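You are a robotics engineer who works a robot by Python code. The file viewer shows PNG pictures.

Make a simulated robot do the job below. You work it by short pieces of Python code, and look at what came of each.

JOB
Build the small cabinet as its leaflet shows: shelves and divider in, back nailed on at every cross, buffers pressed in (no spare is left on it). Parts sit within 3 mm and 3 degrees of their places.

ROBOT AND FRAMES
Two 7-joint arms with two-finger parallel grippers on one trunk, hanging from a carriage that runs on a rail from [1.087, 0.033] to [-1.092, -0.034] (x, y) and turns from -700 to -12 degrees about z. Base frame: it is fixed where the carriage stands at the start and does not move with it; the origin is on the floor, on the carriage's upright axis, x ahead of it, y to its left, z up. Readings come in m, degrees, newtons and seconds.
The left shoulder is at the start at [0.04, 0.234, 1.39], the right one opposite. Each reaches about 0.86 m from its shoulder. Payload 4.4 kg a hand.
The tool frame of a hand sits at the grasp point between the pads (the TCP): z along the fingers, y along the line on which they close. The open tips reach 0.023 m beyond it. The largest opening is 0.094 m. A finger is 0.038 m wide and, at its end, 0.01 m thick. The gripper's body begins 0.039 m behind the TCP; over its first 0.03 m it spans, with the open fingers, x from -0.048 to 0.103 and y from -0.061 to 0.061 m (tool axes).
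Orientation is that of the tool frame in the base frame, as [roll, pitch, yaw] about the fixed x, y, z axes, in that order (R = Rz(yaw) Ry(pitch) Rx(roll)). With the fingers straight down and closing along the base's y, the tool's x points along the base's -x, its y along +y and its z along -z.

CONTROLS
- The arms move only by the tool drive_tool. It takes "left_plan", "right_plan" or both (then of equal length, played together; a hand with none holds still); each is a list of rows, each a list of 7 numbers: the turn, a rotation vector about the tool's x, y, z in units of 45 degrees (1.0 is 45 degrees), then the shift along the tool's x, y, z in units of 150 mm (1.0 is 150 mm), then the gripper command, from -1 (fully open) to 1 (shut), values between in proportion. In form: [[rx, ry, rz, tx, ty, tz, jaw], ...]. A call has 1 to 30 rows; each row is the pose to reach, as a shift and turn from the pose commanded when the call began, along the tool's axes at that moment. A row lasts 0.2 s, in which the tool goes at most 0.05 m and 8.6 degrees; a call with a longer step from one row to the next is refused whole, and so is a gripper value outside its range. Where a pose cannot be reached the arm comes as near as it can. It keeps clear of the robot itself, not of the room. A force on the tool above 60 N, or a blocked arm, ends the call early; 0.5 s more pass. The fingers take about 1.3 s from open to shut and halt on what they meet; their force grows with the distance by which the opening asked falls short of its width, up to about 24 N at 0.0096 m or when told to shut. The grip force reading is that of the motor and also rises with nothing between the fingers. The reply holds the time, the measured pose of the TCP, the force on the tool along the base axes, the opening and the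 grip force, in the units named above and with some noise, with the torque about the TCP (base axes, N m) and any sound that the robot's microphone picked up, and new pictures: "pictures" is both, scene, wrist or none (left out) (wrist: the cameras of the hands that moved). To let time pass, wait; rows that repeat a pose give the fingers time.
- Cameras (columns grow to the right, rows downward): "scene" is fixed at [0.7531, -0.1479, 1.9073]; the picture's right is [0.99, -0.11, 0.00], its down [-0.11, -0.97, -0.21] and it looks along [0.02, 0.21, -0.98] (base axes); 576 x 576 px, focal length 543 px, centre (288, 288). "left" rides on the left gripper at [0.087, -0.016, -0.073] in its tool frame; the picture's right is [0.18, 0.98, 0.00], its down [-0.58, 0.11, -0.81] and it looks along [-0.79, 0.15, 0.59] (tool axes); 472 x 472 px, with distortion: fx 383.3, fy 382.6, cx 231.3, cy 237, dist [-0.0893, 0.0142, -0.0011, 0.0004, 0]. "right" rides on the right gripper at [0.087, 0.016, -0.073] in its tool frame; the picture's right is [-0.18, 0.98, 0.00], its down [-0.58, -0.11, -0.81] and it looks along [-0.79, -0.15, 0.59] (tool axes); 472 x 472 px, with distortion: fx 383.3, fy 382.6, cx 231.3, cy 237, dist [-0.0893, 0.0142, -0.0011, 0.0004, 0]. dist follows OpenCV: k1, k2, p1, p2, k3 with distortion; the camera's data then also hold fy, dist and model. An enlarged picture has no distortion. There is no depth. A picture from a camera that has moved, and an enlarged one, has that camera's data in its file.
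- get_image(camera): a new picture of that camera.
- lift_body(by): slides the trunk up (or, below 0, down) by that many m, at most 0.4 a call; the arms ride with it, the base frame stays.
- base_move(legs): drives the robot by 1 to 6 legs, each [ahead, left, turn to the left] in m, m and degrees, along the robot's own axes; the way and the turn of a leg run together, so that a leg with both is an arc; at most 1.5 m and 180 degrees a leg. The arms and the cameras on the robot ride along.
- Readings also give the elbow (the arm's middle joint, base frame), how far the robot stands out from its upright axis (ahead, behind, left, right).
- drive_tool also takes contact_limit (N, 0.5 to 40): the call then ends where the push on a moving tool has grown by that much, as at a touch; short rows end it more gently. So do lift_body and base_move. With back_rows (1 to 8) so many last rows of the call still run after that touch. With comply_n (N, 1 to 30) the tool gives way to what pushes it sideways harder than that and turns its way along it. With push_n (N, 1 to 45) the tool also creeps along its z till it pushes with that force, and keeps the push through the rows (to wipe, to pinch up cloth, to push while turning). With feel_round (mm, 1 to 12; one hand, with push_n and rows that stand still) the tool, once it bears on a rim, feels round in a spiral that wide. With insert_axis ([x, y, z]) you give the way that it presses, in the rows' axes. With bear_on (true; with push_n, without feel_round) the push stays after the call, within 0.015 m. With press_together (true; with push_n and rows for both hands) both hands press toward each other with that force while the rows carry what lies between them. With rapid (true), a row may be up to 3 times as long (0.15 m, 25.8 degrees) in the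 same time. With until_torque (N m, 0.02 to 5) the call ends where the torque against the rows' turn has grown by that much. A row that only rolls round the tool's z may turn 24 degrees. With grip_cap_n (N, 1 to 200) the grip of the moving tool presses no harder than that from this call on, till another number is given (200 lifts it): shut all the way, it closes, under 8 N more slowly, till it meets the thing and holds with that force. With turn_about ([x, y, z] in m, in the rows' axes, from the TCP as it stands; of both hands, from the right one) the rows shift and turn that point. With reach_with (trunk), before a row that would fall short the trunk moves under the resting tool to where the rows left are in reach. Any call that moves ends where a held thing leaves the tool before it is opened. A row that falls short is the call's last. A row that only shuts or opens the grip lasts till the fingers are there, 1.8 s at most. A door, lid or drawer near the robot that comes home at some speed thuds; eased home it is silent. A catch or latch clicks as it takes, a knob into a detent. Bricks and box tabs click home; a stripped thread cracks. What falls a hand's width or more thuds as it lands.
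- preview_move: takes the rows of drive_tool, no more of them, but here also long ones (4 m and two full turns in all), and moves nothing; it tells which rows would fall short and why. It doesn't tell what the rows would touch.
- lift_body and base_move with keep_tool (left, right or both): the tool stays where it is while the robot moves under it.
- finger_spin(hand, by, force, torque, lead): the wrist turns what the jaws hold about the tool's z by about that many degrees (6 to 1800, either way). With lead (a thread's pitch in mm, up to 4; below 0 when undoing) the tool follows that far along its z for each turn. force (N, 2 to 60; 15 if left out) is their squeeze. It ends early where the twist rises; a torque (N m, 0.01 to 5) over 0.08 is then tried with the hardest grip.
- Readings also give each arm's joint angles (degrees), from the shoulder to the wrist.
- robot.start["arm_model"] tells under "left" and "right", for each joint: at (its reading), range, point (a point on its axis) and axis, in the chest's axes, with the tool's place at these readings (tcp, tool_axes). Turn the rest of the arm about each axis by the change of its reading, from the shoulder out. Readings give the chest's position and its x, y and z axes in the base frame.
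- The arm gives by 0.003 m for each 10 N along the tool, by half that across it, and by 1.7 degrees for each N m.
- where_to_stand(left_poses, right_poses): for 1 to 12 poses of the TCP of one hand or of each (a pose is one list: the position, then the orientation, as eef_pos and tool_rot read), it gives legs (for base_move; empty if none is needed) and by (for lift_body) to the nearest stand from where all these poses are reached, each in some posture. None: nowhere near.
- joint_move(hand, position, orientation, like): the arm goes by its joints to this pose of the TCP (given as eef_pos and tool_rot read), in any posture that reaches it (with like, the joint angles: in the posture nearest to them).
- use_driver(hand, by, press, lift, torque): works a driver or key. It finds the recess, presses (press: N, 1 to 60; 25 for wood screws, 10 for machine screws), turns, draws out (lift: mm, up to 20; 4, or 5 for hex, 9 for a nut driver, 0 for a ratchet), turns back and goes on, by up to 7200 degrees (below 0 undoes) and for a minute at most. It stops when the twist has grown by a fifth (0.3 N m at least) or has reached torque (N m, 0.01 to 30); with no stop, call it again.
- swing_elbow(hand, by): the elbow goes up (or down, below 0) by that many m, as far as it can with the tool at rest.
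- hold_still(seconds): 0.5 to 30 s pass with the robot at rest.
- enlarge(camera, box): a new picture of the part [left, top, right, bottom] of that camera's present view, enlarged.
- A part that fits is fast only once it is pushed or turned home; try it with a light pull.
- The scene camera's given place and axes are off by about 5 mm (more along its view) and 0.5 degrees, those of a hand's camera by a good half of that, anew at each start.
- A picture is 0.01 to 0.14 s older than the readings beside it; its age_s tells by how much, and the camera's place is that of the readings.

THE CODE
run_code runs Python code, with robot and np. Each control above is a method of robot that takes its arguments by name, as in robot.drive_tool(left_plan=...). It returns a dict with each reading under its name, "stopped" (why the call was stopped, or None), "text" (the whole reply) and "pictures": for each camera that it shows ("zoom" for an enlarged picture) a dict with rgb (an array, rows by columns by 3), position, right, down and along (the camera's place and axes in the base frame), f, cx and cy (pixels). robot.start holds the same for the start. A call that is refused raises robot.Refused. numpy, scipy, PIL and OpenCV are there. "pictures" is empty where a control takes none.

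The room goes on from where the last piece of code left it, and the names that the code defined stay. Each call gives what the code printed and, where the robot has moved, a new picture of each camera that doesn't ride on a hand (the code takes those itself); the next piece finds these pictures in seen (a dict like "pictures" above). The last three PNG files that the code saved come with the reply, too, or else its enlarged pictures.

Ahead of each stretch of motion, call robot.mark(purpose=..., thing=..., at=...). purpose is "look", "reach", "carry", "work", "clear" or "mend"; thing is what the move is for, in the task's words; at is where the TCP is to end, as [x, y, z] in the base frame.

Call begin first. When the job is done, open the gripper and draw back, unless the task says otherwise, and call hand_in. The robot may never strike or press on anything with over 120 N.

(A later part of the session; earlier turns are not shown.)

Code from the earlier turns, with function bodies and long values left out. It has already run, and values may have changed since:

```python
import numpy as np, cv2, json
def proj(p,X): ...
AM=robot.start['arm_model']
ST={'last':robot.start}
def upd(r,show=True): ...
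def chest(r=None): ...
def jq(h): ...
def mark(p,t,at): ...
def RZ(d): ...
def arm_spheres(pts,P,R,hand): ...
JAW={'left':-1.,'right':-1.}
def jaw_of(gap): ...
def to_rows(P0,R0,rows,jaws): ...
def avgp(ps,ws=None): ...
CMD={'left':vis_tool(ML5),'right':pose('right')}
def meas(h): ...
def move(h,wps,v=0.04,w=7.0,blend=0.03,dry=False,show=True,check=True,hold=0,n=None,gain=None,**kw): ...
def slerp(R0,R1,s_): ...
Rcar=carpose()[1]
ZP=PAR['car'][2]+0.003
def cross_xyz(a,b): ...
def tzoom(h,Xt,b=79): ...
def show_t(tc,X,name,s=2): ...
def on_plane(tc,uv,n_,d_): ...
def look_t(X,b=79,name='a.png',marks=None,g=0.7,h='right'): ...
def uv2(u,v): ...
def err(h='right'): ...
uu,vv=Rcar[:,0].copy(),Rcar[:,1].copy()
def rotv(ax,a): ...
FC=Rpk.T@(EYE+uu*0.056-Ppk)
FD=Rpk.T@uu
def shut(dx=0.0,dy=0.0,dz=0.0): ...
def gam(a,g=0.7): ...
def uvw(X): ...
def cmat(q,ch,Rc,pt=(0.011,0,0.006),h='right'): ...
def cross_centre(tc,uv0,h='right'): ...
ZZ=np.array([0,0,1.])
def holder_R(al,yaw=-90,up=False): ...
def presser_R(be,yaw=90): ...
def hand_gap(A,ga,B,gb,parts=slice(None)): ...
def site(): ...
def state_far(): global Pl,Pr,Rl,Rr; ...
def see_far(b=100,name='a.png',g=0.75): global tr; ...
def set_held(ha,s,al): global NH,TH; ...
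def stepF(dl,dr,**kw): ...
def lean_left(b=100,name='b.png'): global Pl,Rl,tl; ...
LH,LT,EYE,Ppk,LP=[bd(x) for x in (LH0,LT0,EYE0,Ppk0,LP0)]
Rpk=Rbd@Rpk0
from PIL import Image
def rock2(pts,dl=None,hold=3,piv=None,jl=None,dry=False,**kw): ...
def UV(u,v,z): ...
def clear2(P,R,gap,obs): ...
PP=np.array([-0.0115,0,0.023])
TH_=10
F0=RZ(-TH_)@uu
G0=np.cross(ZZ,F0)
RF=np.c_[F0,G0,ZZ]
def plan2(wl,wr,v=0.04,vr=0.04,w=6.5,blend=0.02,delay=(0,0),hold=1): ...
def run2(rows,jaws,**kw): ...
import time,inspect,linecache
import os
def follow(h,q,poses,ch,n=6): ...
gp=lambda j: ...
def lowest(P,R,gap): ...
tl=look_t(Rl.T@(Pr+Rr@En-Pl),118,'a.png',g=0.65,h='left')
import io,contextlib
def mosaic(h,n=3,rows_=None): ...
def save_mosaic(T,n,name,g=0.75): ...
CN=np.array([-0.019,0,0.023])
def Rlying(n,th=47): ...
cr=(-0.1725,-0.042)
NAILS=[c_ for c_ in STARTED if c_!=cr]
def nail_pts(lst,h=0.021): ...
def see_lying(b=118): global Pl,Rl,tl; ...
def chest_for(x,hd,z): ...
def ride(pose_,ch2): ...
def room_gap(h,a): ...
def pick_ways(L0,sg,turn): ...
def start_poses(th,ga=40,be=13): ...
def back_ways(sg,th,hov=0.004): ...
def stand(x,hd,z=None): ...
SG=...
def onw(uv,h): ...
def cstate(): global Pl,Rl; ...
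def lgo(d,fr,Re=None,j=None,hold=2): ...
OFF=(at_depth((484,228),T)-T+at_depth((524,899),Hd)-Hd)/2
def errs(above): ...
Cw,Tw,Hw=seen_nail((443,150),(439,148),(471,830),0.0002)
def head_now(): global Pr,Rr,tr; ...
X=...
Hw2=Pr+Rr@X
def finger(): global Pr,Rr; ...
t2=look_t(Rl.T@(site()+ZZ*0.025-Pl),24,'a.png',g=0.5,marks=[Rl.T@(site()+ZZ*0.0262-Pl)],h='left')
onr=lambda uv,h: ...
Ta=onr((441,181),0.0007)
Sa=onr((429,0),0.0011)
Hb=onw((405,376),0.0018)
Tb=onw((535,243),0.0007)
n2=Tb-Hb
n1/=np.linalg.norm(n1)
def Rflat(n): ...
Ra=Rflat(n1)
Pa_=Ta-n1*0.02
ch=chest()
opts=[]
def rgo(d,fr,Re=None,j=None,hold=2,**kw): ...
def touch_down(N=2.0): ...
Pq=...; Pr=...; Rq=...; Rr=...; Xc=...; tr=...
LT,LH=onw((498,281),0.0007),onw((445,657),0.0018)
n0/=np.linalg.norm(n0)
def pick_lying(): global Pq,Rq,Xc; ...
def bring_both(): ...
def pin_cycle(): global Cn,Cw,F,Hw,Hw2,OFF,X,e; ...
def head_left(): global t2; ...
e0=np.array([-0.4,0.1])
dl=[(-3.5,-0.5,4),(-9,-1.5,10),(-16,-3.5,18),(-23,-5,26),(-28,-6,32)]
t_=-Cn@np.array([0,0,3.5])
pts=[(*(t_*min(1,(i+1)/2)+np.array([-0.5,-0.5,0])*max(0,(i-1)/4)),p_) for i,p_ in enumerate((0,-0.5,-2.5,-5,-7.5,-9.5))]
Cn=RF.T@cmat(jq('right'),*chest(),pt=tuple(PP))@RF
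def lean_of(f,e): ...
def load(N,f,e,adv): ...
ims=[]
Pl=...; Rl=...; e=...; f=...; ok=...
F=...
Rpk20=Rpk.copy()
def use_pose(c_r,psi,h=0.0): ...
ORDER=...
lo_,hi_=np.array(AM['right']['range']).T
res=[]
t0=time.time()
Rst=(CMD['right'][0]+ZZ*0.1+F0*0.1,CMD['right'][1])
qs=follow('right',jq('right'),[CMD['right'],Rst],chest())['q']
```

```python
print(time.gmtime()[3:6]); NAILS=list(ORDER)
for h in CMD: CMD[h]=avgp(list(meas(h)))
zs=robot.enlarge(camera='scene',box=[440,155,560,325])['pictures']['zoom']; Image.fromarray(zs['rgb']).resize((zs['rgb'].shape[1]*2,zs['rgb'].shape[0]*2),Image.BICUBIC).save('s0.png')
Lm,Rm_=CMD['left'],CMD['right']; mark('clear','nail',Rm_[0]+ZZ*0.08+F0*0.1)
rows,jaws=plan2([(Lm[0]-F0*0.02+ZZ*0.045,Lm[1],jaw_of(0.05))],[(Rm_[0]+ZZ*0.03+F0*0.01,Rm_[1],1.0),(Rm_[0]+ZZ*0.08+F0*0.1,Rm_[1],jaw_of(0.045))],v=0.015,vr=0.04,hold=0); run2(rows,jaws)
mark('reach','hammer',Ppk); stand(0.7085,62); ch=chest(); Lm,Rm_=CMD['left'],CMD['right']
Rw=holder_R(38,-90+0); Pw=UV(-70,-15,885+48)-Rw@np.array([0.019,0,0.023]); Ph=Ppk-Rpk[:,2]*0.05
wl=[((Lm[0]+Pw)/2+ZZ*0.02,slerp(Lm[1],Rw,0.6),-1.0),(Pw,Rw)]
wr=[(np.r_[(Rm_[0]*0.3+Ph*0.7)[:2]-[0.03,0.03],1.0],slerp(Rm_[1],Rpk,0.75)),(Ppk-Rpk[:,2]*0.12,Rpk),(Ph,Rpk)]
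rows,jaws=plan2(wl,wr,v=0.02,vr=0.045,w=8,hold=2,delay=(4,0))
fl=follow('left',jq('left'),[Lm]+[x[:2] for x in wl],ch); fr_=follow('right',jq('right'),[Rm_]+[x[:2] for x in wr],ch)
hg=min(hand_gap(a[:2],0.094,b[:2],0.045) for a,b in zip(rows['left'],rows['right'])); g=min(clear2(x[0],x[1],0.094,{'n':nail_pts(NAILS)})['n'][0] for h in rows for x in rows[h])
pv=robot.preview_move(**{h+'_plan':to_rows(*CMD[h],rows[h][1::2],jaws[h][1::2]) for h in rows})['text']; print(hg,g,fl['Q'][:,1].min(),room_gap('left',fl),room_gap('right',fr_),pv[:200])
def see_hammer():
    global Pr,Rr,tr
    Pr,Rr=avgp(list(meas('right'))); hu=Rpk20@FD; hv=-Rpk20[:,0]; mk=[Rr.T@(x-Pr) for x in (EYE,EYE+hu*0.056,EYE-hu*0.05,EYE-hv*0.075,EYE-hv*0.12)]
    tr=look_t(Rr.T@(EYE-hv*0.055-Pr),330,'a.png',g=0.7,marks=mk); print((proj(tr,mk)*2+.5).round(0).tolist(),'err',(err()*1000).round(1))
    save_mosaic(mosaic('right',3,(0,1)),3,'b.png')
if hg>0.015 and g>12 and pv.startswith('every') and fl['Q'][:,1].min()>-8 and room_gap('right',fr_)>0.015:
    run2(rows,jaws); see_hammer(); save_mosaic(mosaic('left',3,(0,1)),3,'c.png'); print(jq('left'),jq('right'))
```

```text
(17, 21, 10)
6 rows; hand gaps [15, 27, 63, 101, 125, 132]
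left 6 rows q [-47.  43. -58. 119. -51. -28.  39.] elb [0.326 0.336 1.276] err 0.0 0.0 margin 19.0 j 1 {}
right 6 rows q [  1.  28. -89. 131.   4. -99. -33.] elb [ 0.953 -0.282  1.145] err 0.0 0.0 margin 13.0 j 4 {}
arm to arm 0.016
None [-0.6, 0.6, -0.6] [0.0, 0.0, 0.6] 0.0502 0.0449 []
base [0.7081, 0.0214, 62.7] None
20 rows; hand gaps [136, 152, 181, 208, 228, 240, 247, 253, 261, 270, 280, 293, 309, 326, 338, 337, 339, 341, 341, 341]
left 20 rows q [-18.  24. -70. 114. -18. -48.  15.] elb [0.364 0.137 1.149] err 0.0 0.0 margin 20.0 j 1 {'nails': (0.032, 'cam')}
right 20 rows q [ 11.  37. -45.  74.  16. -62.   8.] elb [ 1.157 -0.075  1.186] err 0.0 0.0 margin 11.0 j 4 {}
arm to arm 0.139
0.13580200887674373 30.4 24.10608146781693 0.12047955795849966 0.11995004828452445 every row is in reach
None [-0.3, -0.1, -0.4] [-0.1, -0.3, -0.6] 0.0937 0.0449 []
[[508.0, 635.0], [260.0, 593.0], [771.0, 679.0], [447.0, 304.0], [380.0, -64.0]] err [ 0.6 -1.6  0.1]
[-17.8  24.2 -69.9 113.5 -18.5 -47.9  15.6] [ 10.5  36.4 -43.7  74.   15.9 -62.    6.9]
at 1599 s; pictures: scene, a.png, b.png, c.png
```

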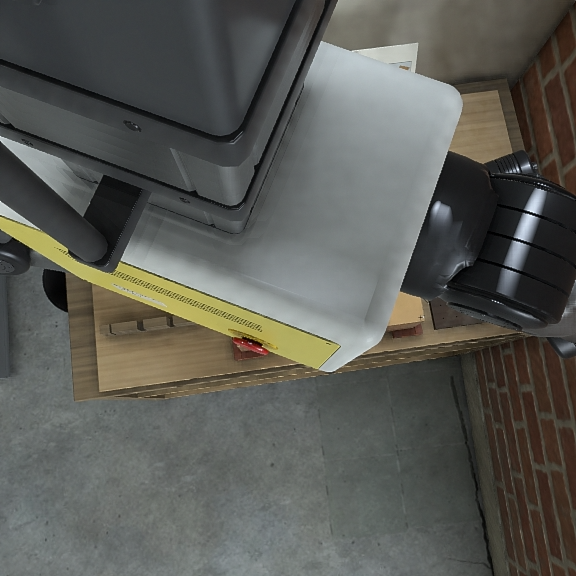

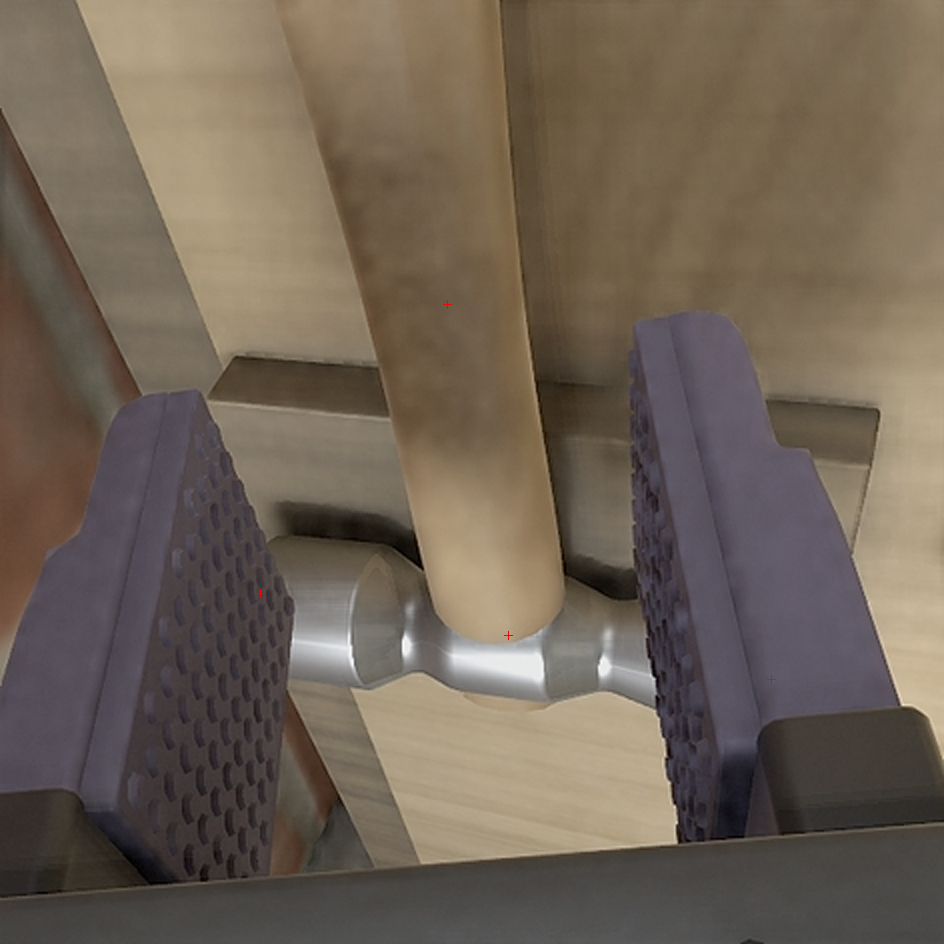

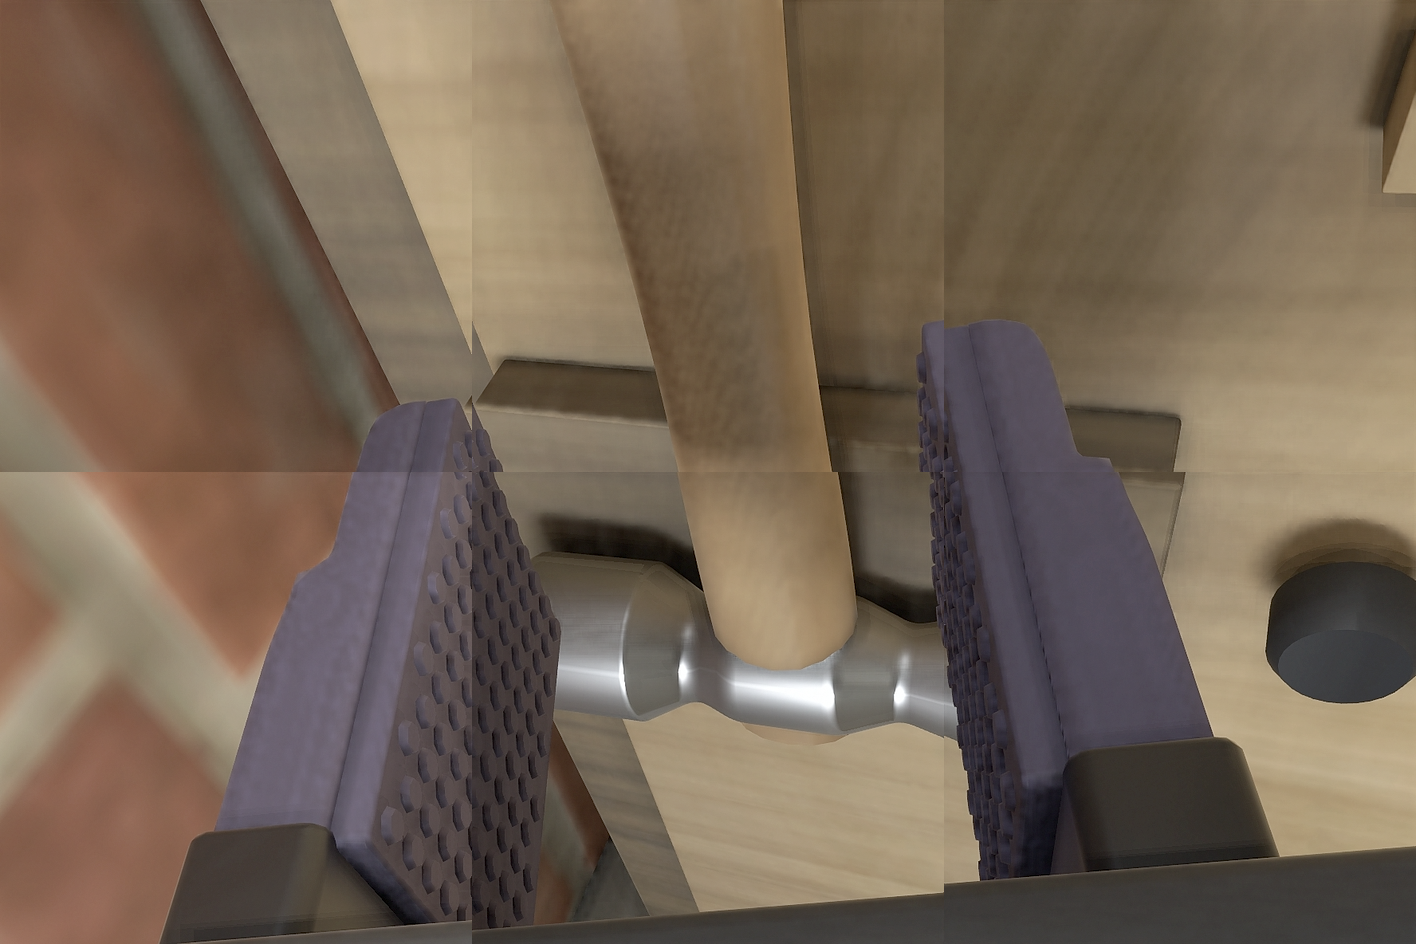

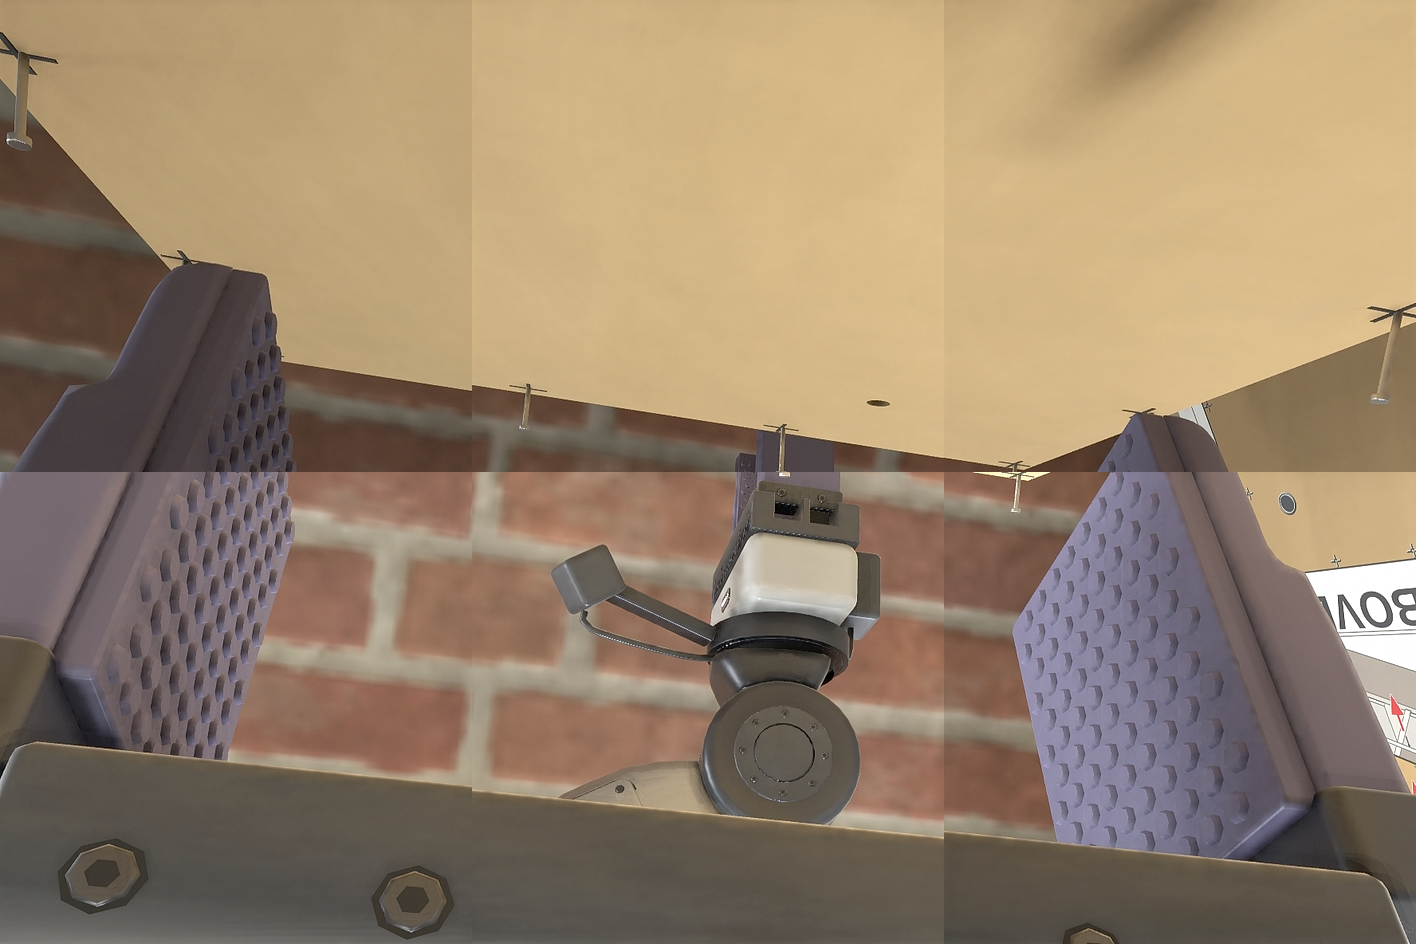

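View /workdir/runs/start0/s0.png

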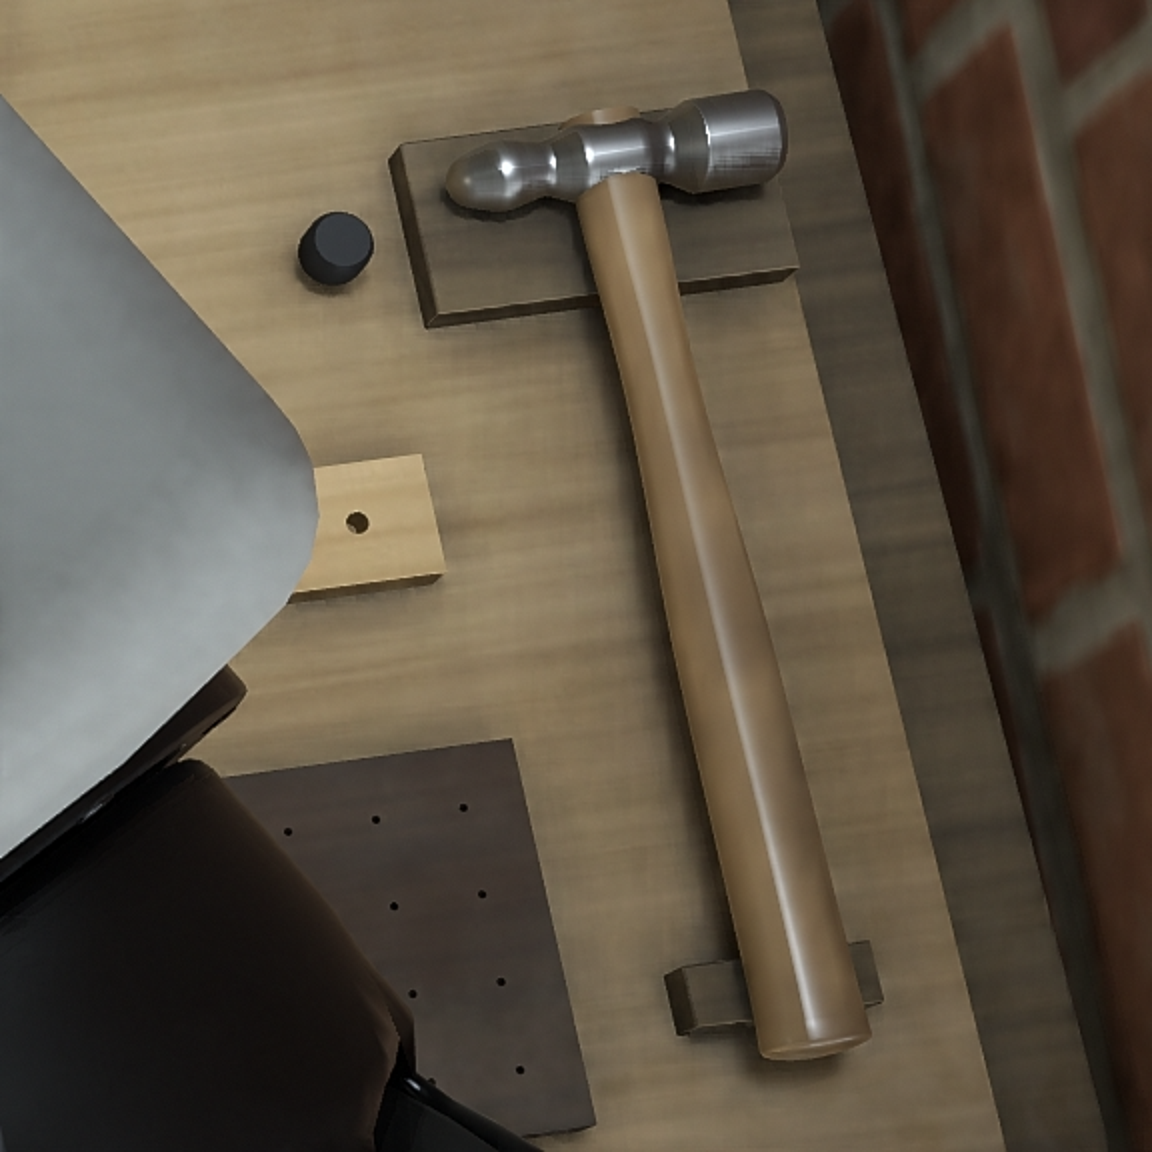

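```python
print(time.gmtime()[3:6]); mark('reach','hammer',Ppk); Pr,Rr=avgp(list(meas('right'))); Pc,Rc=CMD['right']; d=Ppk+Rpk[:,1]*-0.0004-Pr-Rc@err()*-0.4; Re=Rpk@Rr.T@Rc; j=jaw_of(0.038)
rows=[(Pc+d*t,slerp(Rc,Re,min(1,t*2))) for t in (0.15,0.45,0.75,0.93,1,1,1)]
r=robot.drive_tool(right_plan=to_rows(Pc,Rc,rows,[j]*7),pictures='none'); upd(r,False); CMD['right']=rows[-1]; JAW['right']=j; print(r['right_mean force'],r['stopped'])
Pr,Rr=avgp(list(meas('right'))); print('off the grasp',(Rr.T@(Pr-Ppk)*1000).round(1))
def raw(h,name): Image.fromarray(gam(robot.get_image(camera=h)['pictures'][h]['rgb'],0.75)).resize((944,944),Image.BICUBIC).save(name)
def hammer_pts(P,R): return np.array([P+R@np.array([x,0,0.01]) for x in np.linspace(-0.075,0.22,16)]+[P+R@(np.array([-0.075,0,0.01])+FD*s) for s in (-0.05,-0.025,0.025,0.045)])
def hammer_gap(h,a,poses=None):
    best=9
    for i,((qq,pts,e_,ea),x) in enumerate(zip(a['o'],a['tg'])):
        X_,r_,nm=arm_spheres(pts,x[0],x[1],h); k_=[n for n,s_ in enumerate(nm) if h=='left' or s_ in('upper','elbow','fore')]
        for y in ([x] if poses is None else poses): best=min(best,float((np.linalg.norm(X_[k_][:,None]-hammer_pts(*y[:2])[None],axis=2)-r_[k_][:,None]).min()-0.016))
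    return best
def see_face(c_r,b=100,name='a.png'):
    global Pl,Rl,Pr,Rr,tl
    Pl,Rl=avgp(list(meas('left'))); Pr,Rr=avgp(list(meas('right'))); c=cross_xyz(*c_r); Fw=Pr+Rr@FC; mk=[Rl.T@(x-Pl) for x in (c,c+ZZ*0.01,Fw,Fw-Rr@FD*0.056)]
    tl=tzoom('left',Rl.T@(c*0.4+Fw*0.6+ZZ*0.01-Pl),b); tl['rgb0']=tl['rgb']; tl['rgb']=gam(tl['rgb'],0.7); im=show_t(tl,mk,None); Image.fromarray(im[::-1,::-1]).save(name)
    print('face - cross',(Rcar.T@(Fw-c)*1000).round(1),'marks',(943-proj(tl,mk)*2-.5).round(0).tolist())
if np.linalg.norm(r['right_mean force'])<3:
    raw('right','r0.png'); r=shut(); raw('right','r1.png'); Pr,Rr=avgp(list(meas('right'))); PUT=(Pr.copy(),Rr.copy()); print('shut at',(Rr.T@(Pr-Ppk)*1000).round(1),r['right_wrist_torque'])
    cr=ORDER[0]; Pu,Ru=use_pose(cr,180,0.045); mark('carry','hammer',Pu); f=rgo(ZZ*0.02,((0,0.15),(0,0.45),(1,0.85),(1,1)),hold=3); raw('right','r2.png'); r=ST['last']; Pr,Rr=avgp(list(meas('right')))
    M=Rr.T@np.array(r['right_wrist_torque']); print('weight',f.round(2),'torque in tool',M.round(3),'centre along x',round(float(M[1]/-(Rr.T@f)[2]*1000),1))
    if f[2]<-2 and r['right_finger_gap']>0.015:
        ch=chest(); P0,R0=CMD['right']; wr=[(P0+ZZ*0.08-uu*0.01,R0),(np.r_[(P0*0.45+Pu*0.55)[:2],1.02],slerp(R0,Ru,0.45)),(Pu+ZZ*0.04,Ru),(Pu,Ru)]
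        Rw=holder_R(48,-90-4); Pw=UV(-70,-20,885+60)-Rw@np.array([0.019,0,0.023]); wl=[(Pw,Rw)]
        fr_=follow('right',jq('right'),[CMD['right']]+wr,ch); fl=follow('left',jq('left'),[CMD['left']]+wl,ch); print(fr_['err'],fr_['q'].round(0),room_gap('right',fr_),hammer_gap('right',fr_),hammer_gap('left',fl,fr_['tg']))
        rows,jaws=plan2(wl,wr,v=0.01,vr=0.03,w=6,hold=2); lw=[uvw(x[0]+x[1]@FC).round(0).tolist() for x in rows['right']]; print(lw[::2])
        if fr_['err']<0.002 and room_gap('right',fr_)>0.015 and hammer_gap('right',fr_)>0.02:
            r=run2(rows,jaws); Pr,Rr=avgp(list(meas('right'))); print('F',r['right_mean force'],'M tool',(Rr.T@np.array(r['right_wrist_torque'])).round(3),'err',(err()*1000).round(1),jq('right')); raw('right','r3.png'); see_face(cr,200)
    Image.fromarray(np.vstack([np.hstack([np.array(Image.open('r%d.png'%i).resize((700,700))) for i in p_]) for p_ in ((0,1),(2,3 if os.path.exists('r3.png') else 2))])).save('b.png')
    z=robot.enlarge(camera='scene',box=[370,270,500,400])['pictures']['zoom']; Image.fromarray(z['rgb']).save('c.png')
```

```text
(17, 22, 37)
[0.12, 0.17, 0.23] None
off the grasp [-0.   1.2 -0.7]
shut 0.0238 23.9 [0.3, 0.4, 0.0]
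shut at [-0.1  0.7 -0.7] [0.0, -0.02, 0.01]
F [ 0.2 -0.  -4.6] 0.0238  
weight [ 0.22 -0.05 -4.57] torque in tool [-0.054  0.155 -0.068] centre along x -35.5
4.911542828866397e-08 [-30.  64. -35.  97. 120. -69. -51.] 0.06567631835097794 0.11603698408845388 0.2392302405977183
25 rows; hand gaps [356, 355, 353, 353, 349, 340, 332, 323, 315, 310, 307, 305, 297, 285, 273, 262, 253, 245, 239, 234, 229, 227, 226, 226, 226]
left 25 rows q [-18.  28. -71. 114. -20. -35.  16.] elb [0.344 0.15  1.158] err 0.0 0.0 margin 30.0 j 4 {'carcass': (0.048, 'cam'), 'nails': (0.025, 'cam')}
right 25 rows q [-30.  64. -34.  97. 120. -70. -51.] elb [ 1.195 -0.265  1.321] err 0.0 0.0 margin 27.0 j 4 {}
arm to arm 0.304
[[470.0, 162.0, 825.0], [464.0, 162.0, 871.0], [445.0, 142.0, 908.0], [411.0, 101.0, 926.0], [376.0, 61.0, 945.0], [339.0, 21.0, 966.0], [303.0, -13.0, 971.0], [268.0, -44.0, 968.0], [232.0, -74.0, 967.0], [196.0, -104.0, 968.0], [170.0, -125.0, 953.0], [170.0, -125.0, 930.0], [170.0, -125.0, 930.0]]
None [0.1, 1.6, -0.1] [0.3, 0.5, -5.0] 0.0937 0.0238 []
F [0.27, -0.01, -4.69] M tool [0.027 0.046 0.154] err [ 0.3  1.1 -0.1] [-31.1  64.2 -34.   97.5 120.2 -69.1 -51. ]
face - cross [ 0.2 -0.2 46.2] marks [[421.0, 639.0], [425.0, 586.0], [441.0, 399.0], [464.0, 125.0]]
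at 1608 s; pictures: scene, a.png, b.png, c.png
```

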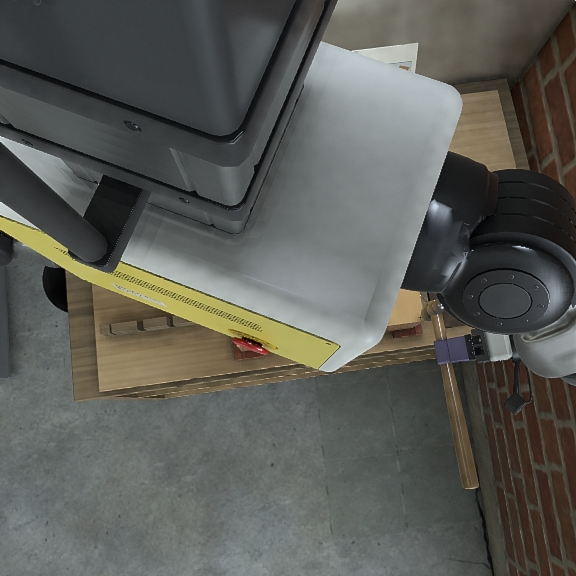

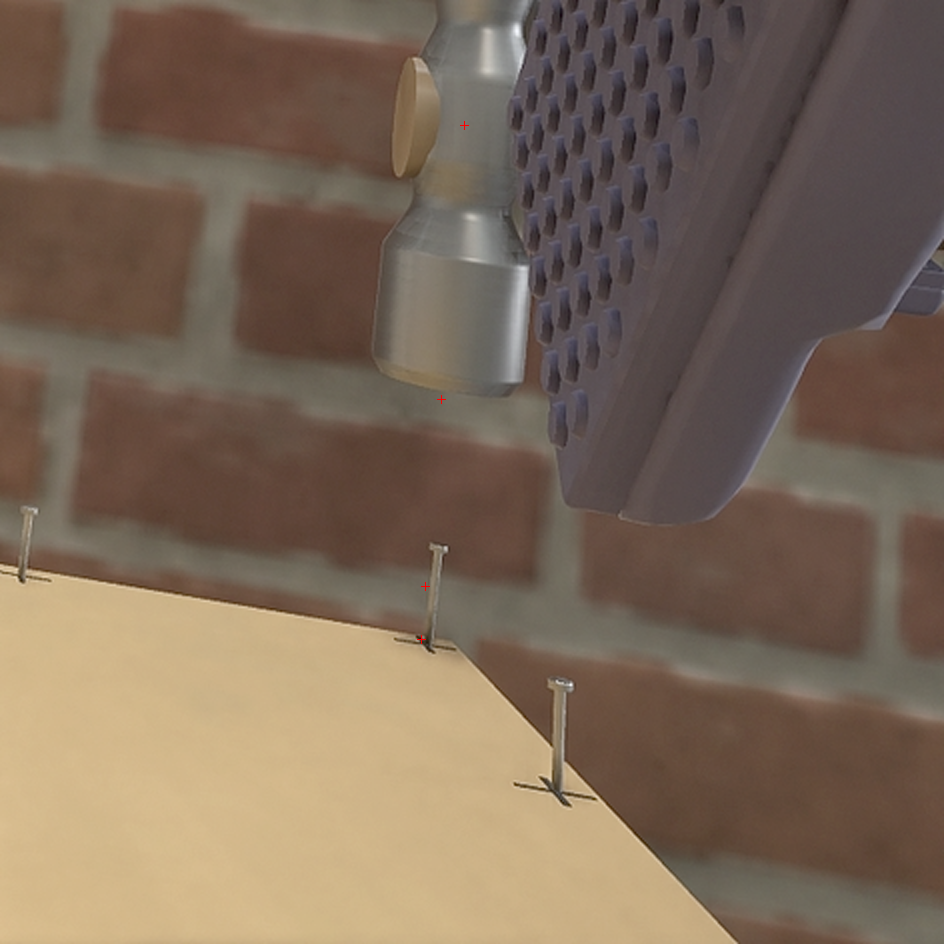

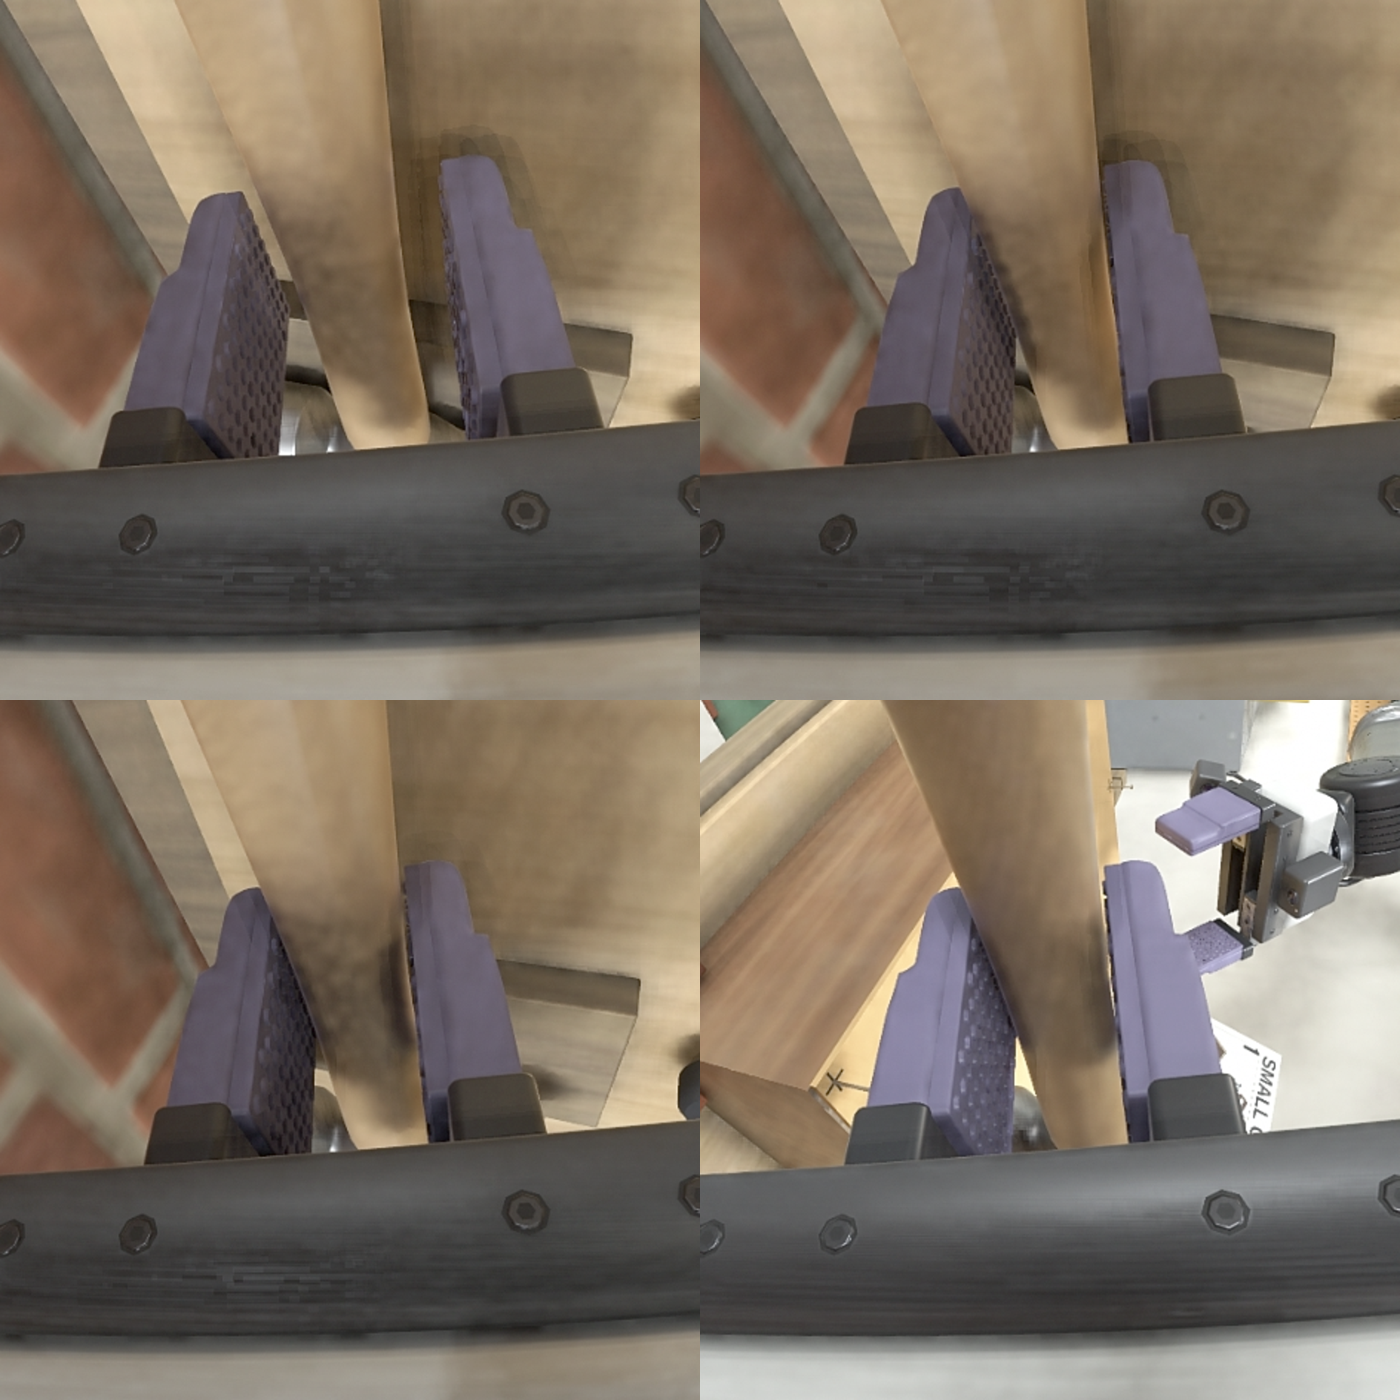

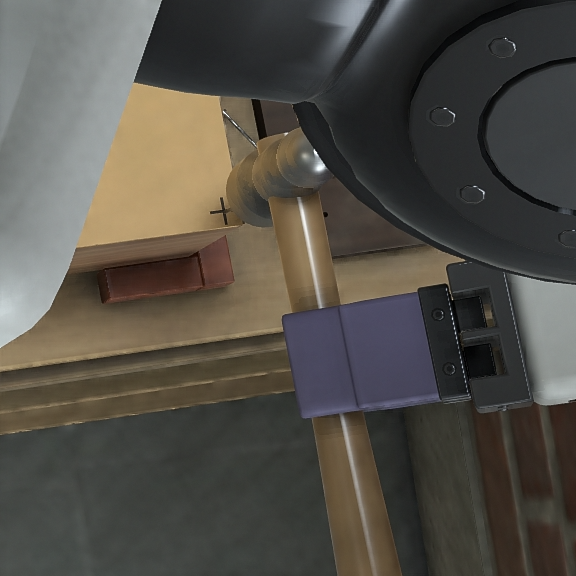

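```python
print(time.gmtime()[3:6]); FC=np.array([-0.075,-0.0503,0.0254])
def strip_of(c_r,s=16,hw=9,z0=-4,z1=24):
    """the nail as the left camera sees it, on an upright plane through its cross"""
    global Pl,Rl
    Pl,Rl=avgp(list(meas('left'))); c=cross_xyz(*c_r); c[2]=ZP; t=tzoom('left',Rl.T@(c+ZZ*0.01-Pl),79); o=Pl+Rl@t['position']; a=np.cross(c-o,ZZ); a/=np.linalg.norm(a)
    A,Z=np.meshgrid(np.arange(-hw,hw,1/s),np.arange(z1,z0,-1/s)); Xw=c+(A.reshape(-1,1)*a+Z.reshape(-1,1)*ZZ)*0.001; p=proj(t,(Xw-Pl)@Rl).reshape(A.shape+(2,)).astype(np.float32)
    return cv2.remap(t['rgb'],p[...,0],p[...,1],cv2.INTER_CUBIC)
def top_of(im,s=16,z1=24):
    g=cv2.GaussianBlur(im.astype(np.float32),(0,0),1.5); k_=int(1.3*s); b=cv2.blur(g,(k_,3)); o=int(3.0*s); c=np.minimum(np.linalg.norm(b-np.roll(b,o,1),axis=2),np.linalg.norm(b-np.roll(b,-o,1),axis=2))
    W=c.shape[1]; c=c[:,W//2-3*s:W//2+3*s].max(1); m=np.convolve(c>22,np.ones(s)/s,'same')>0.8; i=np.flatnonzero(m); return z1-(i[0]-0.3*s)/s if len(i) else 0.0
def ticks(im,txt,s=16,z1=24):
    im=np.ascontiguousarray(gam(im,0.75))
    for z in range(0,z1,2): y=int((z1-z)*s); cv2.line(im,(0,y),(22 if z%10==0 else 9,y),(0,255,255),1)
    cv2.putText(im,txt,(26,16),0,0.55,(0,255,0),2); return im
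def sheet(ims,name,n=5):
    ims=list(ims)
    while len(ims)%n: ims.append(ims[-1]*0)
    Image.fromarray(np.vstack([np.hstack(ims[i:i+n]) for i in range(0,len(ims),n)])).save(name)
def face_z():
    Pm,Rm=avgp(list(meas('right'))); return Rcar.T@(Pm+Rm@FC-cross_xyz(*cr))*1000
AIM=np.zeros(3); PSI=180
def rows_to(hs):
    P,R=use_pose(cr,PSI); return [(P+AIM+ZZ*h*0.001,R) for h in hs]
def play(rows,**kw):
    r=robot.drive_tool(right_plan=to_rows(*CMD['right'],rows,[1.0]*len(rows)),pictures='none',**kw); t=r['time_s']-ST['last']['time_s']; upd(r,False); CMD['right']=rows[-1][:2]
    if r['stopped']: CMD['right']=avgp(list(meas('right')))
    M=CMD['right'][1].T@np.array(r['right_wrist_torque']); print(len(rows),'rows',round(t,2),'s gap',r['right_finger_gap'],'M',M.round(2),r['stopped'] or '',[l for l in r['text'].split('\n') if l.startswith('heard')] or ''); return r
def scene_look(name):
    z=robot.enlarge(camera='scene',box=[390,270,486,366])['pictures']['zoom']; Image.fromarray(z['rgb']).resize((864,864),Image.BICUBIC).save(name)
im=strip_of(cr); h=top_of(im); ims=[ticks(im,'%.1f'%h)]; print('top',h); h=18.7 if abs(h-18.7)>2 else h
mark('work','nail',use_pose(cr,PSI)[0]); r=play(rows_to([70,100,115,115])); print(face_z().round(1)); last=115
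for X_,S in ((4,100),(7,100),(10,100),(10,135),(13,135),(13,135),(16,135)):
    b=max(h-X_,-9); top=b+S; r=play(rows_to(([top] if abs(top-last)>3 else [])+[b,b,b+S*0.55,top,top]),rapid=True); last=top
    im=strip_of(cr); h2=top_of(im); ims.append(ticks(im,'%d/%d: %.1f'%(X_,S,h2))); print('   over',X_,'stroke',S,'top',round(h2,1),face_z().round(1))
    if r['stopped'] or abs(r['right_finger_gap']-0.0238)>0.0015 or h2<2.5: break
    h=float(np.clip(h2,h-5,h))
sheet(ims,'b.png',4)
if not r['stopped']: play(rows_to([(last+45)/2+10,(last+45)/2-20,50,45,45]))
see_face(cr,200); scene_look('c.png')
```

```text
(17, 24, 16)
top 18.2375
4 rows 1.2 s gap 0.0238 M [0.07 0.06 0.15]  
[ -0.3  -0.1 116.7]
5 rows 1.5 s gap 0.0238 M [0.05 0.06 0.14]  
   over 4 stroke 100 top 18.8 [ -1.8  -1.1 113.5]
5 rows 1.5 s gap 0.0238 M [0.03 0.04 0.16]  
   over 7 stroke 100 top 19.0 [ -3.3  -0.  112.4]
5 rows 1.5 s gap 0.0236 M [-0.    0.02  0.2 ]  
   over 10 stroke 100 top 18.4 [ -1.2   3.4 107.8]
6 rows 1.8 s gap 0.0234 M [0.04 0.05 0.13]  
   over 10 stroke 135 top 18.7 [ -3.1   2.4 144.2]
5 rows 1.8 s gap 0.0233 M [0.03 0.04 0.18]  
   over 13 stroke 135 top 18.6 [ -3.1   3.9 136.6]
5 rows 1.6 s gap 0.023 M [-0.    0.06  0.18]  
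   over 13 stroke 135 top 18.4 [ -3.8   6.4 137.9]
5 rows 1.6 s gap 0.023 M [-0.01  0.04  0.17]  
   over 16 stroke 135 top 18.2 [  3.1   2.6 136.7]
5 rows 1.5 s gap 0.023 M [0.02 0.06 0.16]  
face - cross [ 0.4  1.8 44.8] marks [[426.0, 642.0], [431.0, 589.0], [436.0, 407.0], [459.0, 132.0]]
at 1622 s; pictures: scene, b.png, a.png, c.png
```

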